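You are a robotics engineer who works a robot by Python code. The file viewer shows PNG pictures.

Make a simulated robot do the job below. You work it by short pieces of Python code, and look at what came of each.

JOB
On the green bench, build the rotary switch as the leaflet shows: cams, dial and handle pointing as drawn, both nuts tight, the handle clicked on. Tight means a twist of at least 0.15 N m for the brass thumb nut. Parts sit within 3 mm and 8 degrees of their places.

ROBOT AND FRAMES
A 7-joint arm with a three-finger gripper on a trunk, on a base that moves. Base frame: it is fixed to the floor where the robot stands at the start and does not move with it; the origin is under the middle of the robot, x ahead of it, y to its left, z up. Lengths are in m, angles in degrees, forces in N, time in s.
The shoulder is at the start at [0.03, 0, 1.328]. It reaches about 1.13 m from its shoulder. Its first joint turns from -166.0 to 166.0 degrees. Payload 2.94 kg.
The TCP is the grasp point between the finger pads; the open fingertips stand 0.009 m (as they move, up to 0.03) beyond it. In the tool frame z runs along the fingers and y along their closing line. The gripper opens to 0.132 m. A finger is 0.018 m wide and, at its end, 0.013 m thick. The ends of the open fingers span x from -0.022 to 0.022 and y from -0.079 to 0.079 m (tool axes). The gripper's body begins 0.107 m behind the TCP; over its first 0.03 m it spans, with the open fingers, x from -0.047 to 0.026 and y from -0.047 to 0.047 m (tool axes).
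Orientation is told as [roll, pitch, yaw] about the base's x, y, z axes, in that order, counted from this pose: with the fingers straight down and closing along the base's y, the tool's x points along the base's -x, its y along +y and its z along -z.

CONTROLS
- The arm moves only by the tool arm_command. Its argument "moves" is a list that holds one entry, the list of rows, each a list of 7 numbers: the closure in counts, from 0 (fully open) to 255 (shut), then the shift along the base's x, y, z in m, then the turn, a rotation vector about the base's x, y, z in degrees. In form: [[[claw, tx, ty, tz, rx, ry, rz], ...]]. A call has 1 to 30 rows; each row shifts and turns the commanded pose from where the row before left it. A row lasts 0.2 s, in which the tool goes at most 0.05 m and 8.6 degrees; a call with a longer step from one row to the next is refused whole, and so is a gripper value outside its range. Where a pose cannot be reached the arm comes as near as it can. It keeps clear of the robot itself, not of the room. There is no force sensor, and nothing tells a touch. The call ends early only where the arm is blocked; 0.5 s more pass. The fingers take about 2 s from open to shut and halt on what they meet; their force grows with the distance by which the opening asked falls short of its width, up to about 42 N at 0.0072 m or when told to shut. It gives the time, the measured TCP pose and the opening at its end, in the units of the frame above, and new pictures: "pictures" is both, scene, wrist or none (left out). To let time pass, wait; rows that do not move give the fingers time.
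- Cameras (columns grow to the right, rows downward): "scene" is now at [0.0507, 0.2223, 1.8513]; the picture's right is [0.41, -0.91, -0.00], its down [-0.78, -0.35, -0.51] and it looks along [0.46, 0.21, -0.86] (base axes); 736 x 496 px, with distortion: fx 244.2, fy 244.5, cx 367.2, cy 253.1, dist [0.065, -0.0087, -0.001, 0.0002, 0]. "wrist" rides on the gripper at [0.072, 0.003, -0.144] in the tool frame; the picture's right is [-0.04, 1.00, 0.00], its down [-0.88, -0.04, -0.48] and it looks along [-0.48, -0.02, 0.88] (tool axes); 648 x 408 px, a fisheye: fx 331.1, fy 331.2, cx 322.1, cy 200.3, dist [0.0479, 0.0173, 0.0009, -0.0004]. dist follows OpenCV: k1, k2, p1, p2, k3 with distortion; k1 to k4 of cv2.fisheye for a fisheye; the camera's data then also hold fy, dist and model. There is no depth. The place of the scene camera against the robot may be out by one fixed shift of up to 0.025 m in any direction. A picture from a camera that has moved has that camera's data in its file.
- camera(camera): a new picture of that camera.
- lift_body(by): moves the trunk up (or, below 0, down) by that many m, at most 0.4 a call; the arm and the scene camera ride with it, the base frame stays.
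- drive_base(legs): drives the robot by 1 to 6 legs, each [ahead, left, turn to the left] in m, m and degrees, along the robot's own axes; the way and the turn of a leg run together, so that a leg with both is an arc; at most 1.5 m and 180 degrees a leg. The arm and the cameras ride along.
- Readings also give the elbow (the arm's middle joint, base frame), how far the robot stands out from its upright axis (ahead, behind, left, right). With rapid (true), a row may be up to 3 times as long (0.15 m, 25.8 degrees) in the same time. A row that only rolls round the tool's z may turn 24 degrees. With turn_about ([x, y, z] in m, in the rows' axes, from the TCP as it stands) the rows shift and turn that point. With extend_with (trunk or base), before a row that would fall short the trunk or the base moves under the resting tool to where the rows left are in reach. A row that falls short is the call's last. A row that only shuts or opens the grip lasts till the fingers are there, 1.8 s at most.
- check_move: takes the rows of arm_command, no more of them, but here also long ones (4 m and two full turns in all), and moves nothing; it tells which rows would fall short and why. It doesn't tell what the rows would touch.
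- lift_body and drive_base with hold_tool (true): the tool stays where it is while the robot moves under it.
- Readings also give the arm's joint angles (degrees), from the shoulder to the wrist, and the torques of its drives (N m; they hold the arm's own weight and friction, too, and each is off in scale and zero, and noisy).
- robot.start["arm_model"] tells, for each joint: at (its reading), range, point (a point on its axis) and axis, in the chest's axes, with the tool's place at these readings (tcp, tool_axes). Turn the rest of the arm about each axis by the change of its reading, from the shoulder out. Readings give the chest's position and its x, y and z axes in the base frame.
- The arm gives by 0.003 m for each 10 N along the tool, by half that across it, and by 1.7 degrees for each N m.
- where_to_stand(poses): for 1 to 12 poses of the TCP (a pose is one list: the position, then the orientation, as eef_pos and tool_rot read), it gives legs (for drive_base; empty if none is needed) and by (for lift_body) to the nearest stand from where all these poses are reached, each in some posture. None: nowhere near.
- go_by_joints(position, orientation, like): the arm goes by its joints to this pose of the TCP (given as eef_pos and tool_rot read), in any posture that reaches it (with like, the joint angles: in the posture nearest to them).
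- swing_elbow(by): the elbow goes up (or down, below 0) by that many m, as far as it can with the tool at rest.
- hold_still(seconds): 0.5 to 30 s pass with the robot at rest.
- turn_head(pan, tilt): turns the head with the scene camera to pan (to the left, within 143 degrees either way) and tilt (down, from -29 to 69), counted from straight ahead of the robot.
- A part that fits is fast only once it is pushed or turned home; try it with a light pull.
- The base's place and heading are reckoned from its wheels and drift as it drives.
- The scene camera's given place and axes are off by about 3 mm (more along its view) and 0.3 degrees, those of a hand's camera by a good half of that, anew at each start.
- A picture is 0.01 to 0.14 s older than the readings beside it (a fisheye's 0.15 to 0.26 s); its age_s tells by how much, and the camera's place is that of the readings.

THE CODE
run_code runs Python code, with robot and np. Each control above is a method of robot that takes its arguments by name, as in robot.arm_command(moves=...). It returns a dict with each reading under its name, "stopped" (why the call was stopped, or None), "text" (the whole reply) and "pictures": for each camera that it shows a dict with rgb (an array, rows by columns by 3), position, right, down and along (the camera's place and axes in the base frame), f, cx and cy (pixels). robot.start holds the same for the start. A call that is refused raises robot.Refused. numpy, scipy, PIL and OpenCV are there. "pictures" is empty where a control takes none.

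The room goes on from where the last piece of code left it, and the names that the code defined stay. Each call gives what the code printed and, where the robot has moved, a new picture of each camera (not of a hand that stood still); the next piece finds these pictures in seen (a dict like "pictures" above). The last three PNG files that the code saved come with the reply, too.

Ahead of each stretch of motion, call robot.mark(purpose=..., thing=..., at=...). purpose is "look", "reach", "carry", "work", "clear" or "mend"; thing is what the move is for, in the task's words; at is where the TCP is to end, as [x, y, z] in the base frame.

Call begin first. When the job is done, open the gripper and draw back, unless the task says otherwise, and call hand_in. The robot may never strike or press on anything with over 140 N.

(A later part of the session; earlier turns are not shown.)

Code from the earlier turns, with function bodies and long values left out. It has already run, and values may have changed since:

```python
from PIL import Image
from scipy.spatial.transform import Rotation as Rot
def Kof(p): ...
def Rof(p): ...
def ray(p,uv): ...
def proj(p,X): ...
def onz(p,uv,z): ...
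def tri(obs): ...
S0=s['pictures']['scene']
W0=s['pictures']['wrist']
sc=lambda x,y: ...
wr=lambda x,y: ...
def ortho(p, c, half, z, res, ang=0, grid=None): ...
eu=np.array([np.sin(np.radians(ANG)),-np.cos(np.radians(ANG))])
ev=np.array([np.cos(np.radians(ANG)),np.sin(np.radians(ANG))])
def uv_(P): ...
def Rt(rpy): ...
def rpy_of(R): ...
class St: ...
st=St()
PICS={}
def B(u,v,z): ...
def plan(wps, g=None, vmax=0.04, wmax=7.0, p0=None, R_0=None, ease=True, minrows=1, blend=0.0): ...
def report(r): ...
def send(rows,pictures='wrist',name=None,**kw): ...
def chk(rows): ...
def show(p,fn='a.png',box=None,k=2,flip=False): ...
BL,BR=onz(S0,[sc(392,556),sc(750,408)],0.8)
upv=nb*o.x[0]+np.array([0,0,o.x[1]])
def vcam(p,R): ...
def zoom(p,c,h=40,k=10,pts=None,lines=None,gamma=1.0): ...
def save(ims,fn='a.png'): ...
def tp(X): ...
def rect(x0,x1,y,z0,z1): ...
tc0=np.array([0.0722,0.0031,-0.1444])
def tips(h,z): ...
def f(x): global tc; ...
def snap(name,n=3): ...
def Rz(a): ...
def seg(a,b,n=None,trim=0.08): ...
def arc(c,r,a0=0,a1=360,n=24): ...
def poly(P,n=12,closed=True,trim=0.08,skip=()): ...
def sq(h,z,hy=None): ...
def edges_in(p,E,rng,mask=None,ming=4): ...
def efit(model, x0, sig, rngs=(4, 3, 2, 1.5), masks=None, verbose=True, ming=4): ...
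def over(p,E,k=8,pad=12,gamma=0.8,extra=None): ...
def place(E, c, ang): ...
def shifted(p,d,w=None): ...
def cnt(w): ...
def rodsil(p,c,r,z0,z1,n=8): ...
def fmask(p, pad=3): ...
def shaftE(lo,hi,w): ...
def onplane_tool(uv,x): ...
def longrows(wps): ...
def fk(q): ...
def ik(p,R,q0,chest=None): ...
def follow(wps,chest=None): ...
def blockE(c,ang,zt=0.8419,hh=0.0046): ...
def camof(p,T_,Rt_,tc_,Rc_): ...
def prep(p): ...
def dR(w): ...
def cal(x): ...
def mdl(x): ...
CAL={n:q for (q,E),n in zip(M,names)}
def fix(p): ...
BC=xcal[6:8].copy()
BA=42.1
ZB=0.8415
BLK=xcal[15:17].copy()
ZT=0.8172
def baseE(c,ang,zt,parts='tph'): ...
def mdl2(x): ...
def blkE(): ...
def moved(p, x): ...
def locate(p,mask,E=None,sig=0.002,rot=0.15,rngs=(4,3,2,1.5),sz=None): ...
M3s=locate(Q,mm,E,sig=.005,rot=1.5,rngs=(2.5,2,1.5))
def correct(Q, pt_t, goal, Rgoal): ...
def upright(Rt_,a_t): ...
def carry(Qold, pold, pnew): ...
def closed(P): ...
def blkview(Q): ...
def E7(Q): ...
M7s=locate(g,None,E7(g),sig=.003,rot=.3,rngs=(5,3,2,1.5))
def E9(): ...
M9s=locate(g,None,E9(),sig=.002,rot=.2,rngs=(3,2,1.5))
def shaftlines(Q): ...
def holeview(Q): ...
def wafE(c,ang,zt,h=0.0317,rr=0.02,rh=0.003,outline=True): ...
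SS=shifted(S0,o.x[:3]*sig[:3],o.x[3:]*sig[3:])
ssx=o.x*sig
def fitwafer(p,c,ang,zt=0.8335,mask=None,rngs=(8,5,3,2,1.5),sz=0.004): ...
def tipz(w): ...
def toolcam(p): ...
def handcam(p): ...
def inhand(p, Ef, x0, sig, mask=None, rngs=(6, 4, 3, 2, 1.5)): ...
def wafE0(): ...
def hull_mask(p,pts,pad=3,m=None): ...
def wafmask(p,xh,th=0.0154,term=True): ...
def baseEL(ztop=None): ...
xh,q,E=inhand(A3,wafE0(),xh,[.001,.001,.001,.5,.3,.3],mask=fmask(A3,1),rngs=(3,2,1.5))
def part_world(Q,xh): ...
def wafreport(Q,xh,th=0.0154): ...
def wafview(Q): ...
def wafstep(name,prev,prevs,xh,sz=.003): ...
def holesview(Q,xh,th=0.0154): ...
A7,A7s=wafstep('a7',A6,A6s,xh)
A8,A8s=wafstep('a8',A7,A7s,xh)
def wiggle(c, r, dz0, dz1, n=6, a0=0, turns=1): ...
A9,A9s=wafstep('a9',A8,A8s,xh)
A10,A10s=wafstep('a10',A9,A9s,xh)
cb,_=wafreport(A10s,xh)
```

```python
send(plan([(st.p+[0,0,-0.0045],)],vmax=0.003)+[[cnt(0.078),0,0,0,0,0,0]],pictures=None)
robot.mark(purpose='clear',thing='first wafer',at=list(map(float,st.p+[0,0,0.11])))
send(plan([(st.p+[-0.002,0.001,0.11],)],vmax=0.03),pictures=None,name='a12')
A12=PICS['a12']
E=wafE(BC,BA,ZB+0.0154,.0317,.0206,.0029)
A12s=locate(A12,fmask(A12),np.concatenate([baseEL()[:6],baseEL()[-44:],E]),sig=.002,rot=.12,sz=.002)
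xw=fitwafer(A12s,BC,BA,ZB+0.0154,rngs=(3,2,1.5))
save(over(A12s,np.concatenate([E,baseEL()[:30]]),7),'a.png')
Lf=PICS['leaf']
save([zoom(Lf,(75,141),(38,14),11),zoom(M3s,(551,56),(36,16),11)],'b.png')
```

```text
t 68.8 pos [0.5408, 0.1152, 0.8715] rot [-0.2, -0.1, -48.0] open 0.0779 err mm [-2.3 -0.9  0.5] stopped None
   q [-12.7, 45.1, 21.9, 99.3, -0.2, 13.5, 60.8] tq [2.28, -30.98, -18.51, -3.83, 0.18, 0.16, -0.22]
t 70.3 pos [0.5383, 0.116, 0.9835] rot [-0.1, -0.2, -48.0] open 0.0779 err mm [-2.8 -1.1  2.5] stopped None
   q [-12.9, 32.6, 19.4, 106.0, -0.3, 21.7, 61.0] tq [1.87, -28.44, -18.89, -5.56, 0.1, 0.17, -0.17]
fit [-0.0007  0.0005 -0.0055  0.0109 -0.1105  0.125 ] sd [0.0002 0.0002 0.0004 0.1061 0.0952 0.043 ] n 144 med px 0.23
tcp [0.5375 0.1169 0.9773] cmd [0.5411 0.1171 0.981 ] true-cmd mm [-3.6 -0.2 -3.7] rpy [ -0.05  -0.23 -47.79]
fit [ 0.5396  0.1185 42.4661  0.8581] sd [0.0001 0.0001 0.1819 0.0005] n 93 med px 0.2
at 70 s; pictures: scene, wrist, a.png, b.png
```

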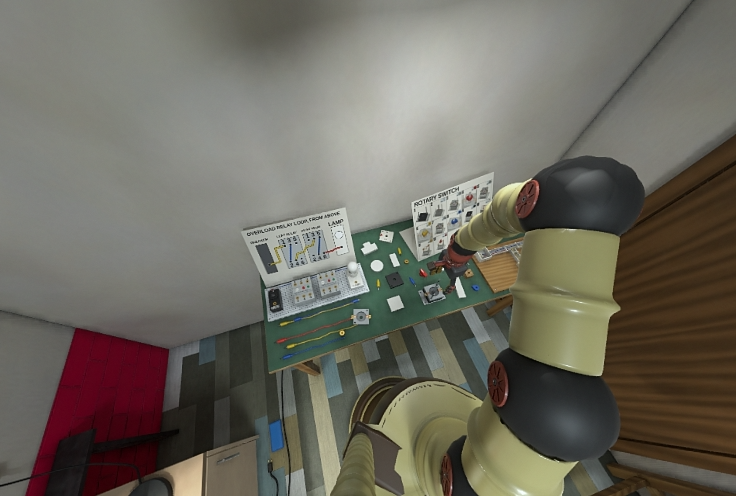

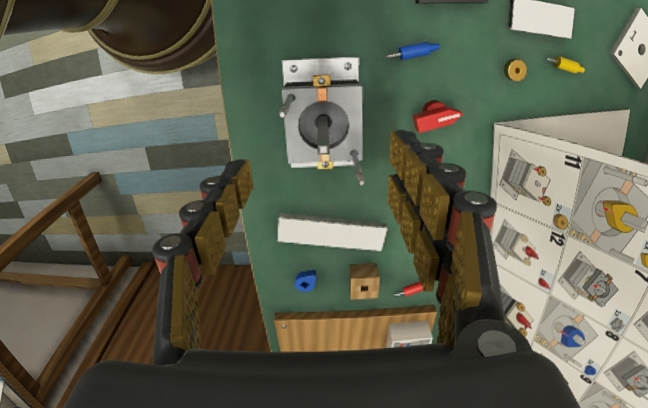

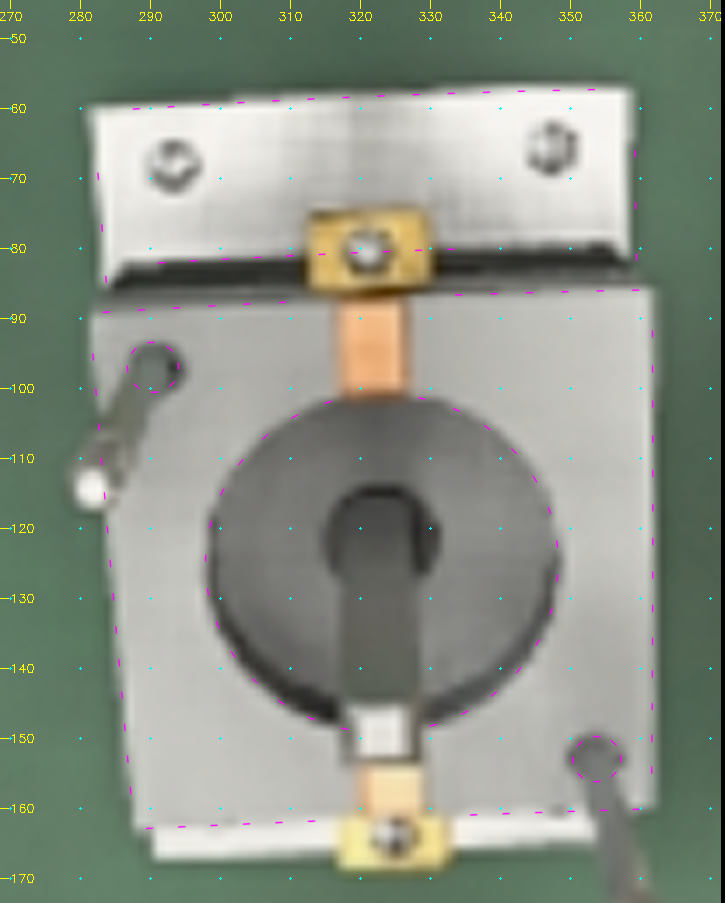

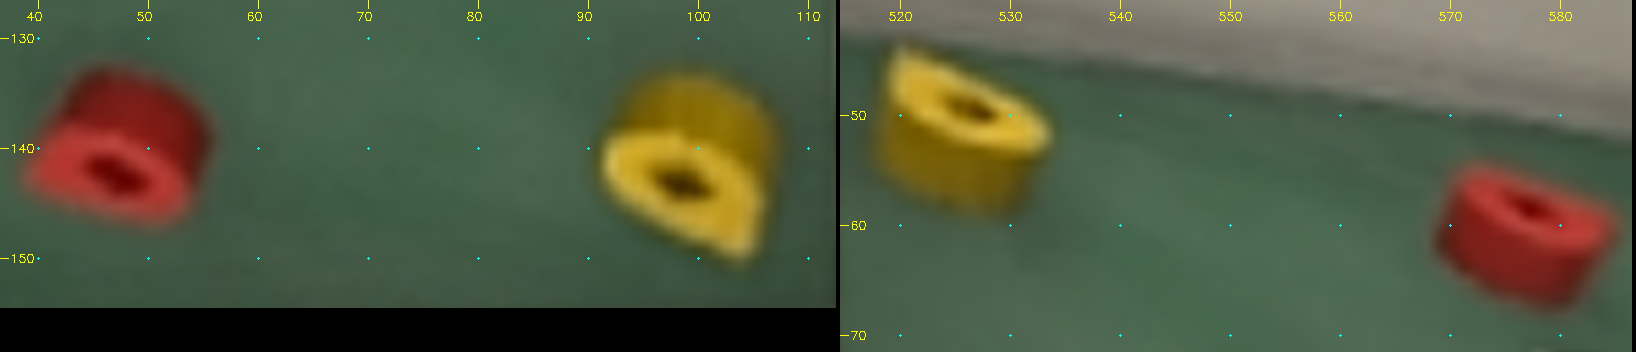

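```python
Q=locate(A12,fmask(A12),np.concatenate([baseEL()[:4],baseEL()[4:18],baseEL()[-44:]]),sig=.003,rot=.1,sz=.003); xw=fitwafer(Q,BC,BA,ZB+0.0154,rngs=(3,2,1.5))
def camE0(r=0.0125,L=0.021,hh=0.0043,z=0,hole=True):
    # lobe along +y
    b=np.degrees(np.arccos(r/L)); E=[arc([0,0,z],r,90+b,450-b,26)]
    for sg in (1,-1):
        E.append(seg([sg*r*np.sin(np.radians(b)),r*np.cos(np.radians(b)),z],[0,L,z],7,0.15)[:6])
    if hole: E.append(poly(sq(hh,z),4,trim=.22))
    return np.concatenate(E)
x=efit(lambda x:[(p,place(camE0(x[4],x[5],x[6]),[x[0],x[1],x[3]],x[2])) for p in (CAL['s1'],CAL['s2'],CAL['s3'],M7s,CAL['s4'],M9s)],[0.6508,-0.0494,88,0.828,.0125,.021,.0043],[.002,.002,5,.003,.002,.003,.001],rngs=(3,2,1.5,1.2))
xblue=x; CR,CL,CH=x[4:7]
ims=[over(p,place(camE0(CR,CL,CH),[x[0],x[1],x[3]],x[2]),9) for p in (CAL['s1'],M7s)]
for nm,a,b,t1,t2 in [('red',(47.3,142.5),(577.2,58.3),(38.3,143),(585.5,60.5)),('yellow',(98.5,143.2),(526.3,49.3),(104.7,150.3),(519.8,43.5))]:
    c1=onz(Lf,[a],0.829)[0];c2=onz(M3s,[b],0.829)[0];d1=onz(Lf,[t1],0.829)[0]-c1;d2=onz(M3s,[t2],0.829)[0]-c2
    print(nm,c1,c2,uv_(c1),np.degrees(np.arctan2(d1[1],d1[0])),np.degrees(np.arctan2(d2[1],d2[0])),np.linalg.norm(d1),np.linalg.norm(d2))
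hs=onz(Lf,[(59.8,68),(58.3,102.7)],0.834);print('waf3',hs.mean(0),uv_(hs.mean(0)),np.linalg.norm(hs[0]-hs[1]),np.degrees(np.arctan2(*(hs[0]-hs[1])[1::-1]))+45)
print('bench back',uv_(onz(Lf,[(31,158),(110,156),(520,149),(560,149)],ZT)))
print('leaflet',uv_(onz(Lf,[(114,66),(488,34)],ZT)))
save(ims,'a.png')
Image.fromarray(S0['rgb']).crop((480,130,640,300)).resize((960,1020),Image.LANCZOS).save('b.png')
```

```text
fit [ 0.0002  0.0008 -0.0053  0.0278  0.0237 -0.0167] sd [0.0003 0.0003 0.0004 0.0981 0.0976 0.0567] n 62 med px 0.2
tcp [0.5385 0.1172 0.9775] cmd [0.5411 0.1171 0.981 ] true-cmd mm [-2.7  0.1 -3.5] rpy [ -0.14  -0.13 -47.94]
fit [ 0.5403  0.1188 42.3369  0.8583] sd [0.0001 0.0001 0.1816 0.0005] n 93 med px 0.2
fit [ 0.6509 -0.0494 89.536   0.8275  0.0119  0.0206  0.0042] sd [0.     0.     0.4081 0.0001 0.     0.0002 0.    ] n 324 med px 0.15
red [ 1.2304 -0.1017  0.829 ] [ 1.2308 -0.1077  0.829 ] [0.8974 0.8478] -48.8963833320353 -62.64824048333346 0.020330789633806218 0.016618906835767378
yellow [ 1.1708 -0.0209  0.829 ] [ 1.1717 -0.0258  0.829 ] [0.7975 0.8575] 44.31693891877337 43.427211022558275 0.020367286740755827 0.021865583860778148
waf3 [ 1.0634 -0.1014  0.834 ] [0.7856 0.7238] 0.07121995389891882 -127.66869532076245
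bench back [[0.9916 0.909 ]
 [0.8085 0.9128]
 [0.0958 0.8691]
 [0.0073 0.858 ]]
leaflet [[0.7044 0.7158]
 [0.2752 0.6565]]
at 70 s; pictures: a.png, b.png
```

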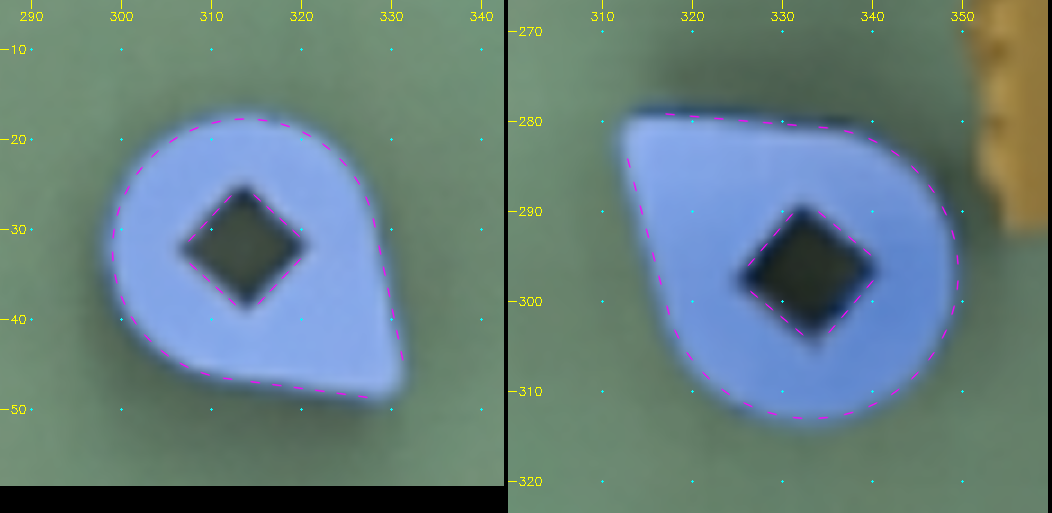

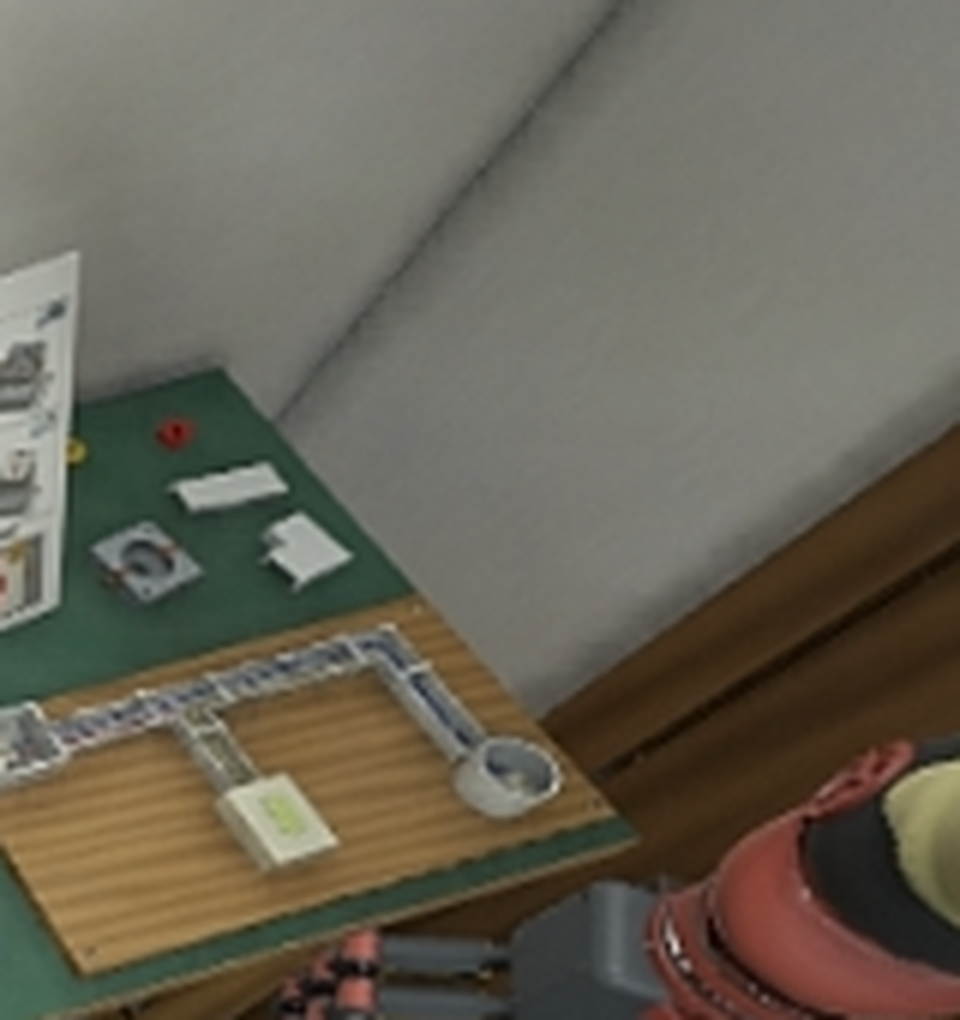

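```python
print('back wall',uv_(onz(SS,[(170,348),(215,336),(260,323)],0)))
print('bench corners',uv_(onz(SS,[(268,372),(586,269.5),(516.8,191),(357,235),(410,219)],ZT)))
print('right wall',uv_(onz(SS,[(510,305),(600,435),(545,360)],0)))
d=ray(SS,[(526,199.5),(584,130),(640,61)]); print([uv_(SS['position']+di*((0.93-uv_(SS['position'])[1])/(di[:2]@ev))) for di in d])
print('leaflet top',uv_(BR+upv),(BR+upv)[2])
RED=B(0.897,0.848,0.8275);YEL=B(0.7975,0.8575,0.8275);W3=np.array([1.0634,-0.1014,0.834]);W1=np.array([0.3202,0.3583,0.834])
ch=np.array(st.r['chest position'])
def tryik(p,yaw,stand,dz,pitch=0):
    c=ch+B(stand[0],stand[1],dz); az=np.degrees(np.arctan2(*(p-c)[1::-1]))
    q,e=ik(p,Rt([0,pitch,yaw]),np.array([-az,45,25,70,0,40,az-yaw]),c); return q.round(0),round(e,1)
for stand in [(0.5,0.06),(0.6,0.06),(0.68,0.06),(0.6,0.1),(0.68,0.1)]:
  for dz in (0,-0.1,-0.2,-0.3):
    print(stand,dz,'red',tryik(RED+[0,0,0.02],42,stand,dz),tryik(RED+[0,0,0.12],42,stand,dz)[1],'yel',tryik(YEL+[0,0,0.02],42,stand,dz)[1],'base',tryik(np.r_[BC,0.97],-48,stand,dz),'w1',tryik(W1+[0,0,0.02],115,stand,dz)[1])
```

```text
back wall [[-1.3126  0.9113]
 [-1.03    0.8987]
 [-0.7243  0.8932]]
bench corners [[-0.4408  0.3876]
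 [ 0.9849  0.3872]
 [ 0.9861  0.8993]
 [ 0.0505  0.8856]
 [ 0.3481  0.8995]]
right wall [[ 1.117   0.4588]
 [ 1.1363 -0.3547]
 [ 1.1087  0.0636]]
[array([1.169, 0.93 ]), array([1.1709, 0.93  ]), array([1.1623, 0.93  ])]
leaflet top [0.6798 0.8671] 1.0623055061956013
(0.5, 0.06) 0 red (array([-16., 104., -11.,  16.,   0.,  68., -26.]), np.float64(5.0)) 0.0 yel 0.0 base (array([-74.,  21.,  37., 103.,  -0.,  19., 122.]), np.float64(0.0)) w1 0.0
(0.5, 0.06) -0.1 red (array([-16.,  86.,  -2.,  26.,   0.,  70., -26.]), np.float64(0.0)) 0.0 yel 0.0 base (array([-74.,  12.,  32., 108.,  -0.,  29., 122.]), np.float64(0.0)) w1 0.0
(0.5, 0.06) -0.2 red (array([-16.,  76.,   0.,  31.,   0.,  73., -26.]), np.float64(0.0)) 0.0 yel 0.0 base (array([-74.,   4.,  26., 109.,  -0.,  41., 122.]), np.float64(0.0)) w1 0.0
(0.5, 0.06) -0.3 red (array([-16.,  72.,  -2.,  29.,   0.,  81., -26.]), np.float64(0.0)) 2.4 yel 0.0 base (array([-74.,  -1.,  20., 107.,  -0.,  54., 122.]), np.float64(0.0)) w1 0.0
(0.6, 0.06) 0 red (array([-22.,  84.,   6.,  34.,   0.,  56., -20.]), np.float64(0.0)) 0.0 yel 0.0 base (array([-83.,  27.,  35.,  94.,  -0.,  24., 131.]), np.float64(0.0)) w1 0.0
(0.6, 0.06) -0.1 red (array([-22.,  71.,   9.,  41.,   0.,  58., -20.]), np.float64(0.0)) 0.0 yel 0.0 base (array([-83.,  18.,  30.,  99.,  -0.,  33., 131.]), np.float64(0.0)) w1 0.0
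(0.6, 0.06) -0.2 red (array([-22.,  62.,   9.,  45.,   0.,  64., -20.]), np.float64(0.0)) 0.0 yel 0.0 base (array([-83.,  11.,  25., 100.,  -0.,  44., 131.]), np.float64(0.0)) w1 0.0
(0.6, 0.06) -0.3 red (array([-22.,  57.,   7.,  45.,   0.,  71., -20.]), np.float64(0.0)) 0.0 yel 0.0 base (array([-83.,   6.,  20.,  98.,  -0.,  56., 131.]), np.float64(0.0)) w1 0.0
(0.68, 0.06) 0 red (array([-27.,  77.,  12.,  41.,   0.,  51., -15.]), np.float64(0.0)) 0.0 yel 0.0 base (array([-89.,  33.,  32.,  86.,  -0.,  30., 137.]), np.float64(0.0)) w1 3.0
(0.68, 0.06) -0.1 red (array([-27.,  65.,  13.,  48.,   0.,  54., -15.]), np.float64(0.0)) 0.0 yel 0.0 base (array([-89.,  24.,  28.,  90.,  -0.,  38., 137.]), np.float64(0.0)) w1 0.0
(0.68, 0.06) -0.2 red (array([-27.,  57.,  13.,  51.,   0.,  59., -15.]), np.float64(0.0)) 0.0 yel 0.0 base (array([-89.,  18.,  23.,  91.,  -0.,  48., 137.]), np.float64(0.0)) w1 0.0
(0.68, 0.06) -0.3 red (array([-27.,  51.,  10.,  51.,   0.,  67., -15.]), np.float64(0.0)) 0.0 yel 0.0 base (array([-89.,  13.,  19.,  89.,  -0.,  59., 137.]), np.float64(0.0)) w1 0.0
(0.6, 0.1) 0 red (array([-21.,  73.,  14.,  45.,   0.,  48., -21.]), np.float64(0.0)) 0.0 yel 0.0 base (array([-86.,  24.,  36.,  98.,  -0.,  21., 134.]), np.float64(0.0)) w1 0.0
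(0.6, 0.1) -0.1 red (array([-21.,  62.,  15.,  51.,   0.,  52., -21.]), np.float64(0.0)) 0.0 yel 0.0 base (array([-86.,  15.,  31., 103.,  -0.,  31., 134.]), np.float64(0.0)) w1 0.0
(0.6, 0.1) -0.2 red (array([-21.,  54.,  14.,  54.,   0.,  57., -21.]), np.float64(0.0)) 0.0 yel 0.0 base (array([-86.,   8.,  25., 104.,  -0.,  42., 134.]), np.float64(0.0)) w1 0.0
(0.6, 0.1) -0.3 red (array([-21.,  48.,  12.,  55.,   0.,  65., -21.]), np.float64(0.0)) 0.0 yel 0.0 base (array([-86.,   2.,  20., 102.,  -0.,  55., 134.]), np.float64(0.0)) w1 0.0
(0.68, 0.1) 0 red (array([-27.,  68.,  18.,  50.,   0.,  44., -15.]), np.float64(0.0)) 0.0 yel 0.0 base (array([-92.,  30.,  33.,  90.,  -0.,  27., 140.]), np.float64(0.0)) w1 0.0
(0.68, 0.1) -0.1 red (array([-27.,  57.,  18.,  56.,   0.,  48., -15.]), np.float64(0.0)) 0.0 yel 0.0 base (array([-92.,  21.,  29.,  94.,  -0.,  36., 140.]), np.float64(0.0)) w1 0.0
(0.68, 0.1) -0.2 red (array([-27.,  49.,  17.,  60.,   0.,  54., -15.]), np.float64(0.0)) 0.0 yel 0.0 base (array([-92.,  14.,  24.,  95.,  -0.,  46., 140.]), np.float64(0.0)) w1 0.0
(0.68, 0.1) -0.3 red (array([-27.,  43.,  14.,  60.,   0.,  62., -15.]), np.float64(0.0)) 0.0 yel 0.0 base (array([-92.,  10.,  19.,  93.,  -0.,  58., 140.]), np.float64(0.0)) w1 0.0
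at 70 s; pictures: none, as the robot has not moved
```

```python
def scn():
    p=robot.camera(camera='scene')['pictures']['scene']; prep(p); return shifted(p,ssx[:3],ssx[3:])
Sn=scn()
def handlines(p,T_,R_):
    L=[]
    for zz,(x0,x1,y) in [(-.107,(-.047,.026,.047)),(-.137,(-.047,.026,.047)),(-.18,(-.047,.047,.047))]:
        L.append(proj(p,T_+np.array([[x0,-y,zz],[x1,-y,zz],[x1,y,zz],[x0,y,zz],[x0,-y,zz]])@R_.T))
    for zz in (-.22,-.268): L.append(proj(p,T_+closed(arc([0,0,zz],.047)[:,0])@R_.T))
    return L
save([zoom(Sn,(462,250),(42,48),9,lines=handlines(Sn,A12['T'],A12['Rt'])),zoom(SS,(595,290),(55,48),8,lines=handlines(SS,W0['T'],W0['Rt']))],'a.png')
save([zoom(Lf,(70,150),(70,30),10,gamma=0.8)],'b.png')
```

```text
at 70 s; pictures: a.png, b.png
```

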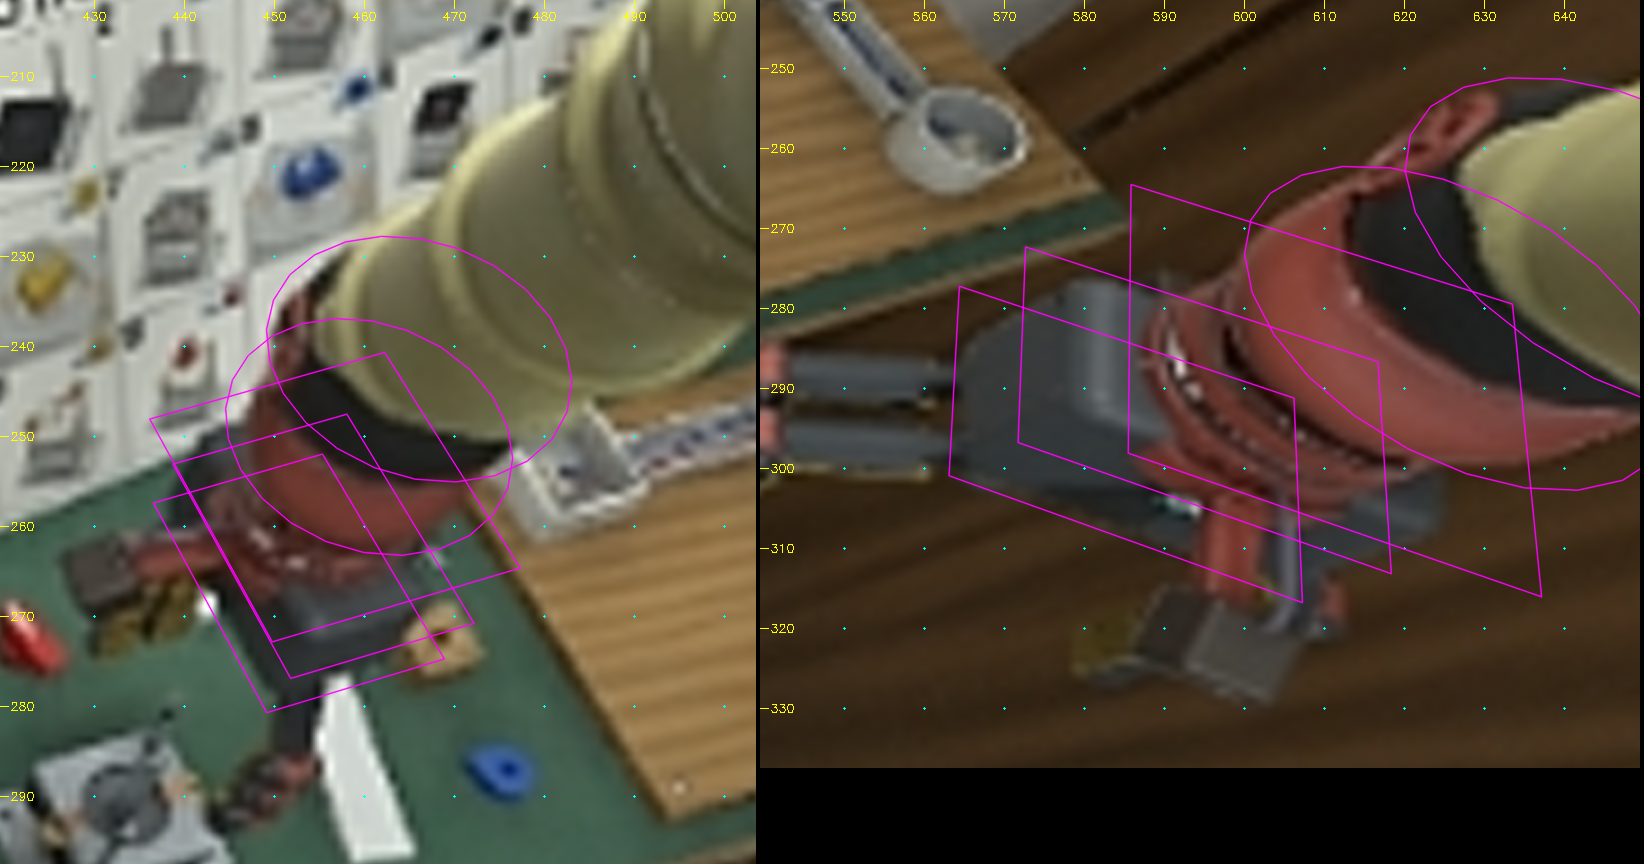

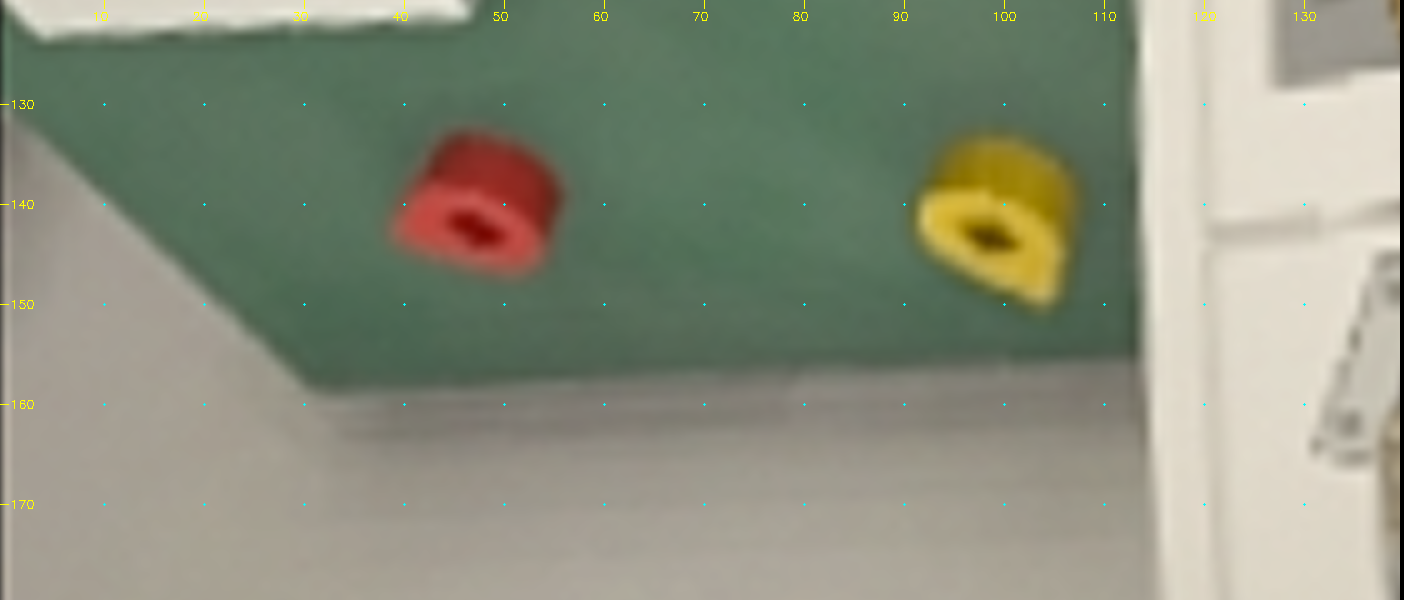

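```python
def leg(D,turn):
    hd=st.r['robot x, y, heading'][2]; t=np.radians(turn); k=1 if abs(t)<1e-6 else np.sin(t/2)/(t/2)
    a=Rz(-hd-turn/2)[:2,:2]@np.array(D[:2])/k; return [float(a[0]),float(a[1]),float(turn)]
robot.mark(purpose='reach',thing='red cam',at=list(map(float,RED+[0,0,0.022])))
lg=leg(B(0.62,0.075,0),42); print(lg)
before=st.r
r=robot.drive_base(legs=[lg]); print(r['text'])
st.r=r; st.p=np.array(r['eef_pos']); st.R=Rt(r['tool_rot']); report(r)
print(uv_(r['robot x, y, heading'][:2]))
```

```text
[0.29688071367920815, -0.5655361237596594, 42.0]
clock: 74.0
eef_pos: [0.7845, 0.0299, 0.9828]
tool_rot: [-0.3, -0.2, -6.2]
opening: 0.0779
joint angles: [-13.0, 32.6, 19.4, 106.0, -0.4, 21.7, 61.1]
joint torques: [2.73, -28.73, -19.05, -5.45, 0.17, 0.2, -0.16]
elbow: [0.6695, -0.1297, 1.6235]
trunk travel left (down, up): [-0.392, 0.148]
robot x, y, heading: [0.4648, -0.4139, 41.6]
stands out: [0.596, 0.289, 0.308, 0.27]
chest position: [0.4644, -0.4085, 1.3285]
chest axes: [[0.7457, 0.6663, -0.0046], [-0.6663, 0.7457, -0.0028], [0.0016, 0.0052, 1.0]]
head pan, tilt: [24.4, 59.2]
t 74.0 pos [0.7845, 0.0299, 0.9828] rot [-0.3, -0.2, -6.2] open 0.0779 err mm [0. 0. 0.] stopped None
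   q [-13.0, 32.6, 19.4, 106.0, -0.4, 21.7, 61.1] tq [2.73, -28.73, -19.05, -5.45, 0.17, 0.2, -0.16]
[0.6185 0.0695]
at 74 s; pictures: scene, wrist
```

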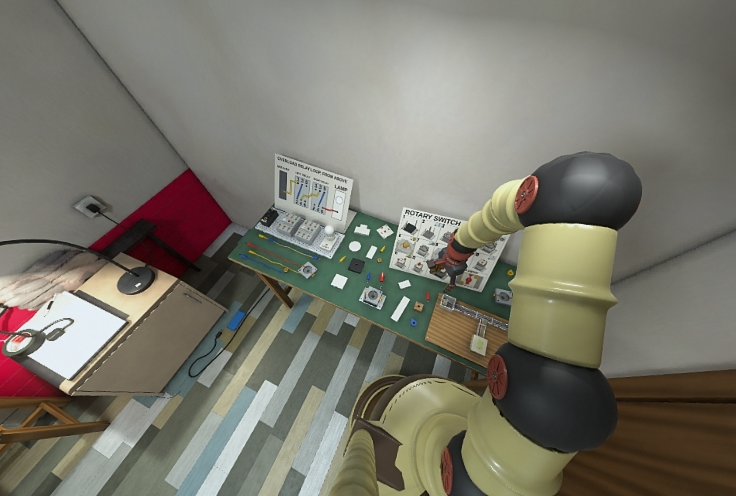

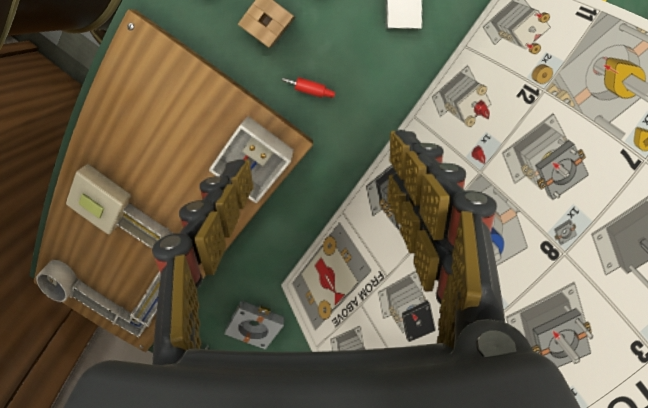

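```python
D1=snap('d1')
save([zoom(D1,(266,22),(30,24),8),zoom(D1,(131,26),(14,14),10),zoom(M9s,(604,259),(14,14),10),zoom(D1,(262,315),(36,38),7)],'a.png')
```

```text
at 74 s; pictures: a.png
```

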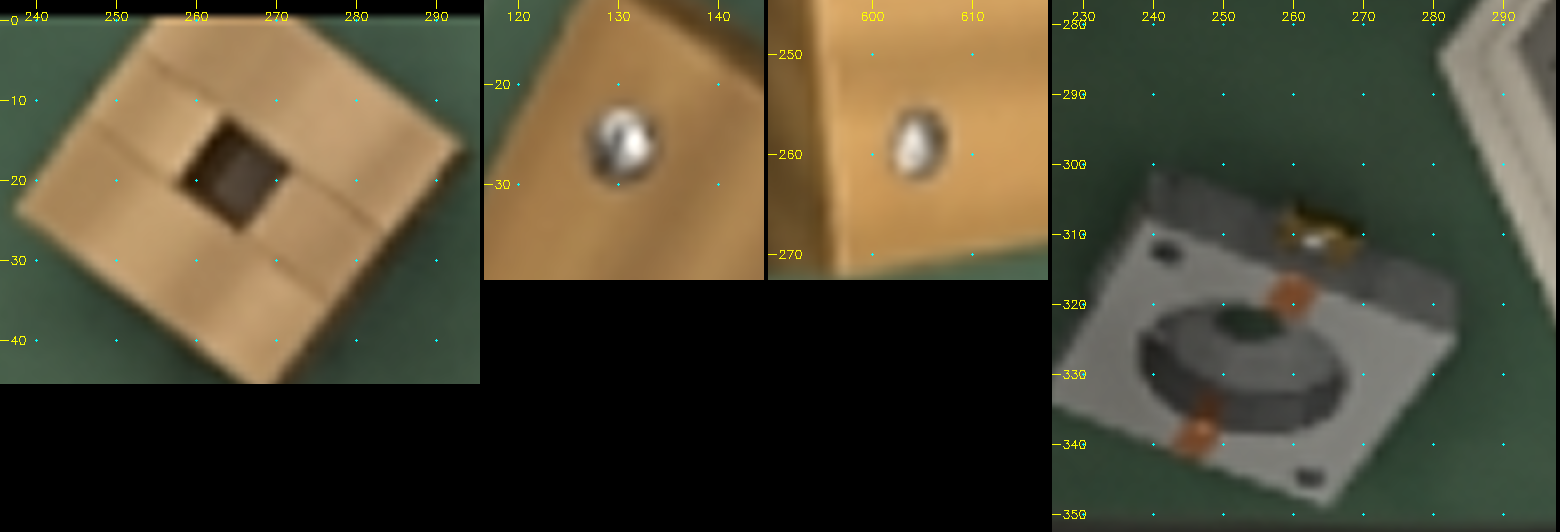

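```python
old=np.array([[*BLK],onz(M9s,[(604.4,259)],0.831)[0][:2],onz(Lf,[(59.8,68)],0.834)[0][:2],onz(Lf,[(58.3,102.7)],0.834)[0][:2],onz(Lf,[(114,66)],ZT)[0][:2]])
new=np.array([onz(D1,[(264.6,19.3)],0.8424)[0][:2],onz(D1,[(130.3,26)],0.831)[0][:2],onz(D1,[(241.7,312.6)],0.834)[0][:2],onz(D1,[(262.3,344.8)],0.834)[0][:2],onz(D1,[(280.5,285)],ZT)[0][:2]])
print(((old-new)*1000).round(1))
def rigid(new,old,w):
    w=np.array(w,float);cn=(new*w[:,None]).sum(0)/w.sum();co=(old*w[:,None]).sum(0)/w.sum();a=new-cn;b=old-co
    th=np.degrees(np.arctan2((w*(a[:,0]*b[:,1]-a[:,1]*b[:,0])).sum(),(w*(a*b).sum(1)).sum())); t=co-Rz(th)[:2,:2]@cn
    print('turn',th,'shift',t,'res mm',((new@Rz(th)[:2,:2].T+t-old)*1000).round(1)); return th,t
th,t=rigid(new,old,[4,2,1,1,1])
class Mp: pass
MP=Mp(); MP.R=np.eye(3); MP.t=np.zeros(3)
def remap(th,t):
    R=Rz(th); t=np.r_[t[:2],0]; MP.R=R@MP.R; MP.t=R@MP.t+t; st.p=R@st.p+t; st.R=R@st.R; st.mp=R@st.mp+t; st.mR=R@st.mR
def odo(p): return [float(v) for v in MP.R.T@(np.array(p,float)-MP.t)]
def orows(rows): return [[int(w[0])]+[round(float(v),6) for v in np.r_[MP.R.T@np.array(w[1:4],float),MP.R.T@np.array(w[4:7],float)]] for w in rows]
def mark(purpose,thing,at): robot.mark(purpose=purpose,thing=thing,at=odo(at))
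def report(r):
    st.r=r; st.mp=MP.R@np.array(r['eef_pos'],float)+MP.t; st.mR=MP.R@Rt(r['tool_rot'])
    print('t',r['clock'],'pos',st.mp,'rot',rpy_of(st.mR).round(1),'open',r['opening'],'err mm',np.round((st.mp-st.p)*1000,1),'stopped',r['stopped'])
    print('   q',r['joint angles'],'tq',r['joint torques'])
def send(rows,pictures=None,name=None,**kw):
    for i in range(0,len(rows),30):
        ch=rows[i:i+30]
        r=robot.arm_command(moves=[orows(ch)],**kw)
        for w in ch:
            st.p=st.p+np.array(w[1:4]); st.R=Rot.from_rotvec(w[4:7],degrees=True).as_matrix()@st.R; st.g=w[0]
        if r['stopped']: print(r['text']); break
    report(r)
    if name: snap(name)
    return r
def chk(rows):
    r=robot.check_move(moves=[orows(rows[:30])]); print(r['text']); return 'every row' in r['text']
def tomap(p):
    p['position']=MP.R@p['position']+MP.t
    for k in ('right','down','along'): p[k]=MP.R@p[k]
    return p
def snap(name,n=3):
    ps=[robot.camera(camera='wrist')['pictures']['wrist'] for i in range(n)]
    p=tomap(ps[0]); p['rgb']=np.mean([q['rgb'] for q in ps],0).round().astype(np.uint8)
    p['tcp']=st.mp.copy(); p['R']=st.mR.copy(); p['cmd']=st.p.copy(); p['cmdR']=st.R.copy(); p['open']=st.r['opening']; p['tq']=st.r['joint torques']; PICS[name]=fix(p); return p
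remap(th,t)
def leanR(yaw,deg): return Rot.from_rotvec(np.r_[eu,0]*deg,degrees=True).as_matrix()@Rt([0,0,yaw])
Rr=leanR(-30,7); print(Rr[:,2]@np.r_[ev,0])
tgt=RED+[0,0,0.075]-Rr[:,2]*0.0+B(0,-0.012,0)
rows=plan([(B(0.68,0.60,0.985),Rt([0,0,-15])),(B(0.86,0.73,0.965),leanR(-27,5)),(tgt,Rr)],g=cnt(0.04),vmax=0.04,blend=1.0); print(len(rows)); chk(rows)
```

```text
[[ 7.3  1.9]
 [ 8.1  2. ]
 [ 8.5  4.6]
 [ 8.3  4.7]
 [11.7  6.7]]
turn 0.5134783403634375 shift [ 0.0077 -0.0041] res mm [[ 0.4  0.2]
 [ 0.7 -0.1]
 [ 0.1  0.4]
 [ 0.3  1. ]
 [-3.6 -2. ]]
0.12186934340514745
15
every row is in reach
at 74 s; pictures: scene, wrist
```

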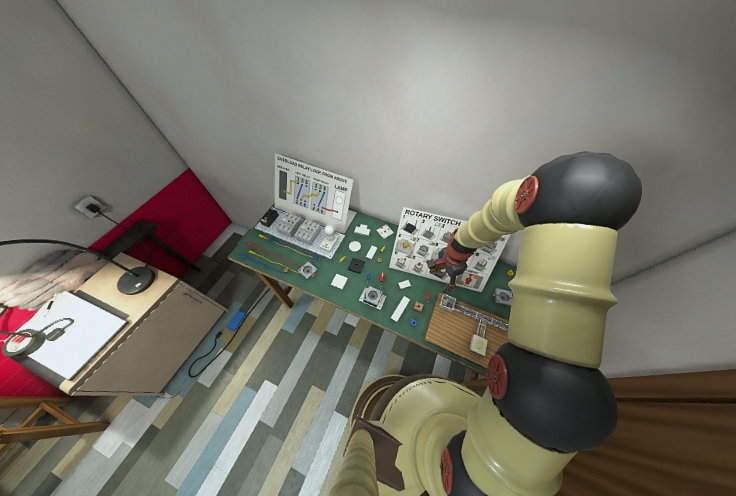

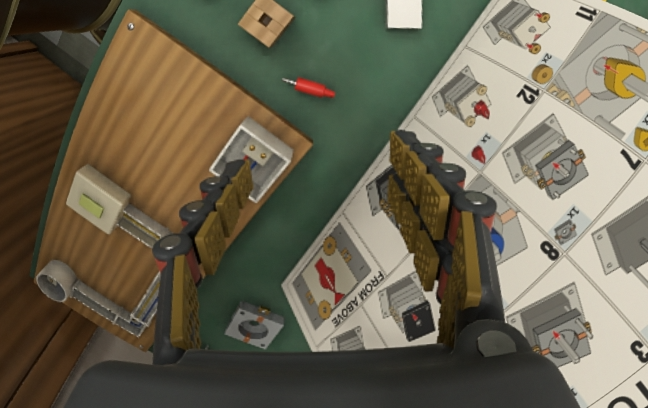

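```python
mark('reach','red cam',RED+[0,0,0.022])
tgt=RED+[0,0,0.062]+B(0,-0.012,0)
rows=plan([(B(0.68,0.60,0.985),Rt([0,0,-15])),(B(0.86,0.73,0.96),leanR(-27,5)),(tgt,Rr)],g=cnt(0.042),vmax=0.04,blend=1.0)
send(rows,name='r1')
show(PICS['r1'],'a.png',k=2.4,flip=True)
```

```text
t 78.0 pos [ 1.2237 -0.1102  0.8856] rot [  6.7  -2.2 -29.7] open 0.0419 err mm [ 2.4 -0.9 -3.9] stopped None
   q [21.9, 66.5, 9.6, 60.8, 4.5, 36.3, 46.6] tq [1.69, -42.3, -23.76, -9.42, 0.12, -0.22, -0.12]
at 78 s; pictures: scene, wrist, a.png
```

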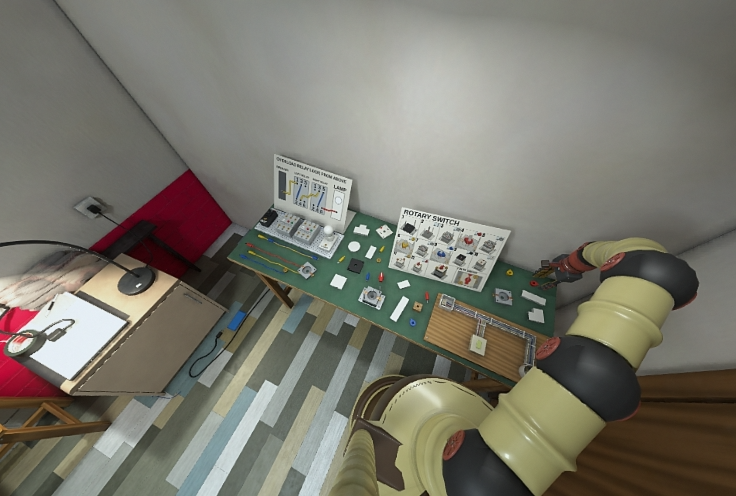

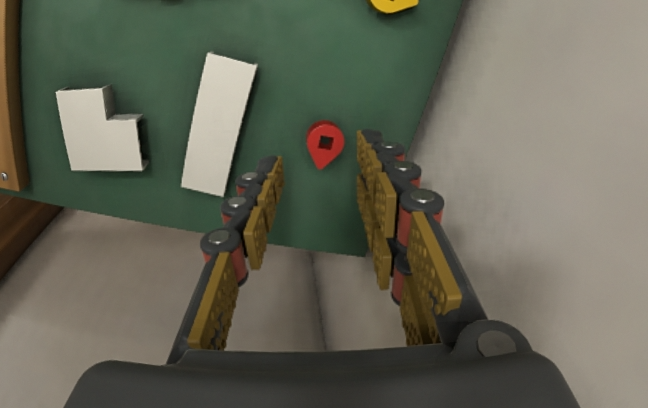

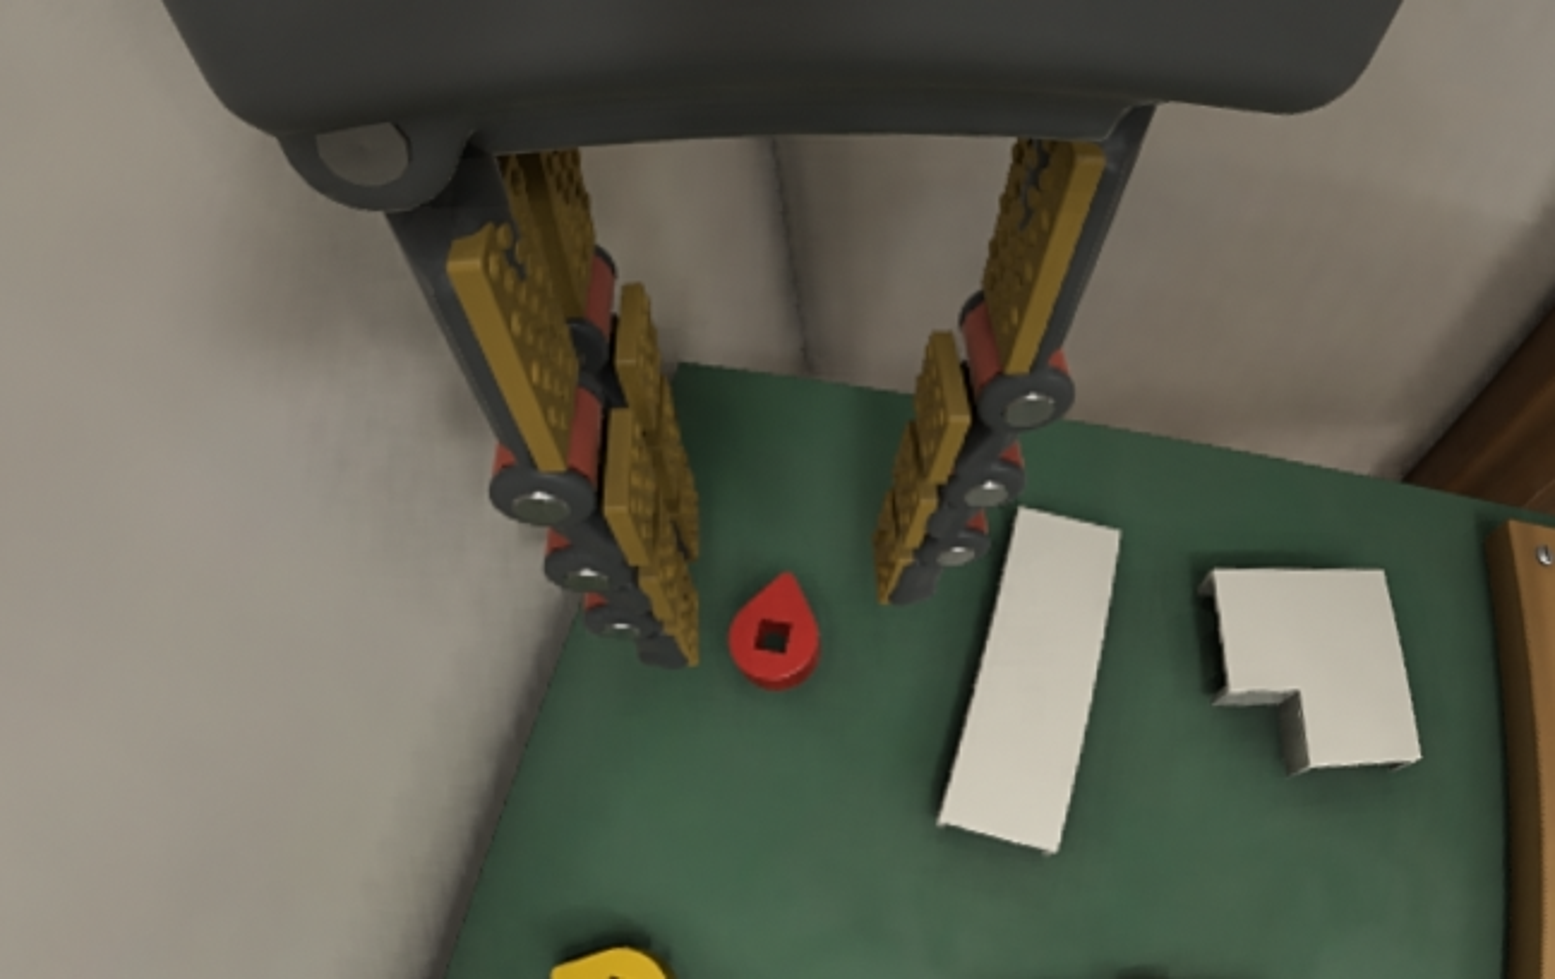

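```python
Rp1=PICS['r1']
def fitcam(p,uv,ang,z=0.8275,sz=0.002,mask=None,rngs=(4,3,2,1.5)):
    c=onz(p,[uv],z)[0]
    x=efit(lambda x:[(p,place(camE0(CR,CL,CH),[x[0],x[1],x[3]],x[2]))],[c[0],c[1],ang,z],[.003,.003,8,sz],rngs=rngs,masks=[mask]); return x
xr=fitcam(Rp1,(326,143),-48)
E=place(camE0(CR,CL,CH),[xr[0],xr[1],xr[3]],xr[2])
Eb_=place(arc([0,0,-0.0105],CR,200,340,12),[xr[0],xr[1],xr[3]],xr[2])
save(over(Rp1,np.concatenate([E,Eb_]),14),'a.png')
print(uv_(xr[:2]),'back edge',uv_(onz(Rp1,[(466,0),(445,60),(411,147),(365,256)],ZT)),'cover',uv_(onz(Rp1,[(257,65),(225,196)],ZT+0.008)))
print(Rp1['T'],Rp1['cmd'],Rp1['raw'][0]-Rp1['R']@tc0,Rp1['tcp'])
```

```text
fit [  1.2255  -0.0991 -44.5617   0.8301] sd [0.0003 0.0001 0.7532 0.0008] n 54 med px 0.1
[0.8922 0.846 ] back edge [[0.7763 0.9097]
 [0.8191 0.9101]
 [0.8844 0.9099]
 [0.985  0.9103]] cover [[0.8559 0.794 ]
 [0.9469 0.7899]]
[ 1.2242 -0.1105  0.8863] [ 1.2213 -0.1093  0.8895] [ 1.2248 -0.1108  0.887 ] [ 1.2237 -0.1102  0.8856]
at 78 s; pictures: a.png
```

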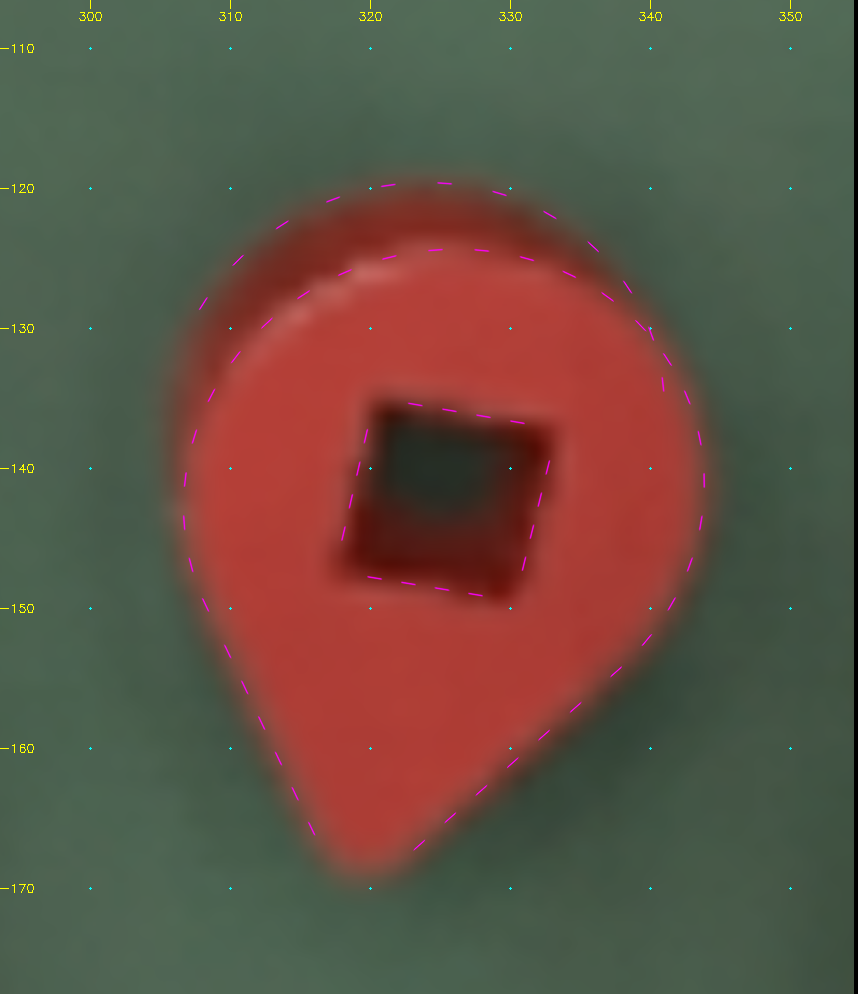

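```python
Rr=leanR(xr[2]+20,6.5); tip=np.array([0,0,0.0294])
p_,R_=correct(Rp1,tip,np.r_[xr[:2],xr[3]-0.0055],Rr)
send(plan([(p_+[0,0,0.012],R_),(p_,)],g=cnt(0.036),vmax=0.01),name='r2')
Rp2=PICS['r2']; uvc=proj(Rp2,[[xr[0],xr[1],xr[3]]])[0]
xr2=fitcam(Rp2,uvc,xr[2],z=xr[3],sz=.004,mask=fmask(Rp2,1),rngs=(6,4,3,2,1.5))
print('cam top in tool',Rp2['Rt'].T@(np.r_[xr2[:2],xr2[3]]-Rp2['T']), 'cam top - tip', xr2[3]-(Rp2['T']+Rp2['Rt']@tip)[2])
save(over(Rp2,place(camE0(CR,CL,CH),[xr2[0],xr2[1],xr2[3]],xr2[2]),9,pad=35),'a.png')
```

```text
t 79.5 pos [ 1.2215 -0.0993  0.8543] rot [  6.   -2.5 -25.3] open 0.0361 err mm [ 1.4  0.8 -2.7] stopped None
   q [21.0, 70.3, 9.4, 57.7, 4.0, 36.2, 43.3] tq [1.78, -42.51, -23.58, -9.24, 0.2, -0.19, -0.18]
fit [  1.227   -0.0987 -44.6405   0.8295] sd [0.0003 0.0001 0.6864 0.0007] n 54 med px 0.09
cam top in tool [-0.0026 -0.0003  0.0253] cam top - tip 0.004179669923999985
at 79 s; pictures: scene, wrist, a.png
```

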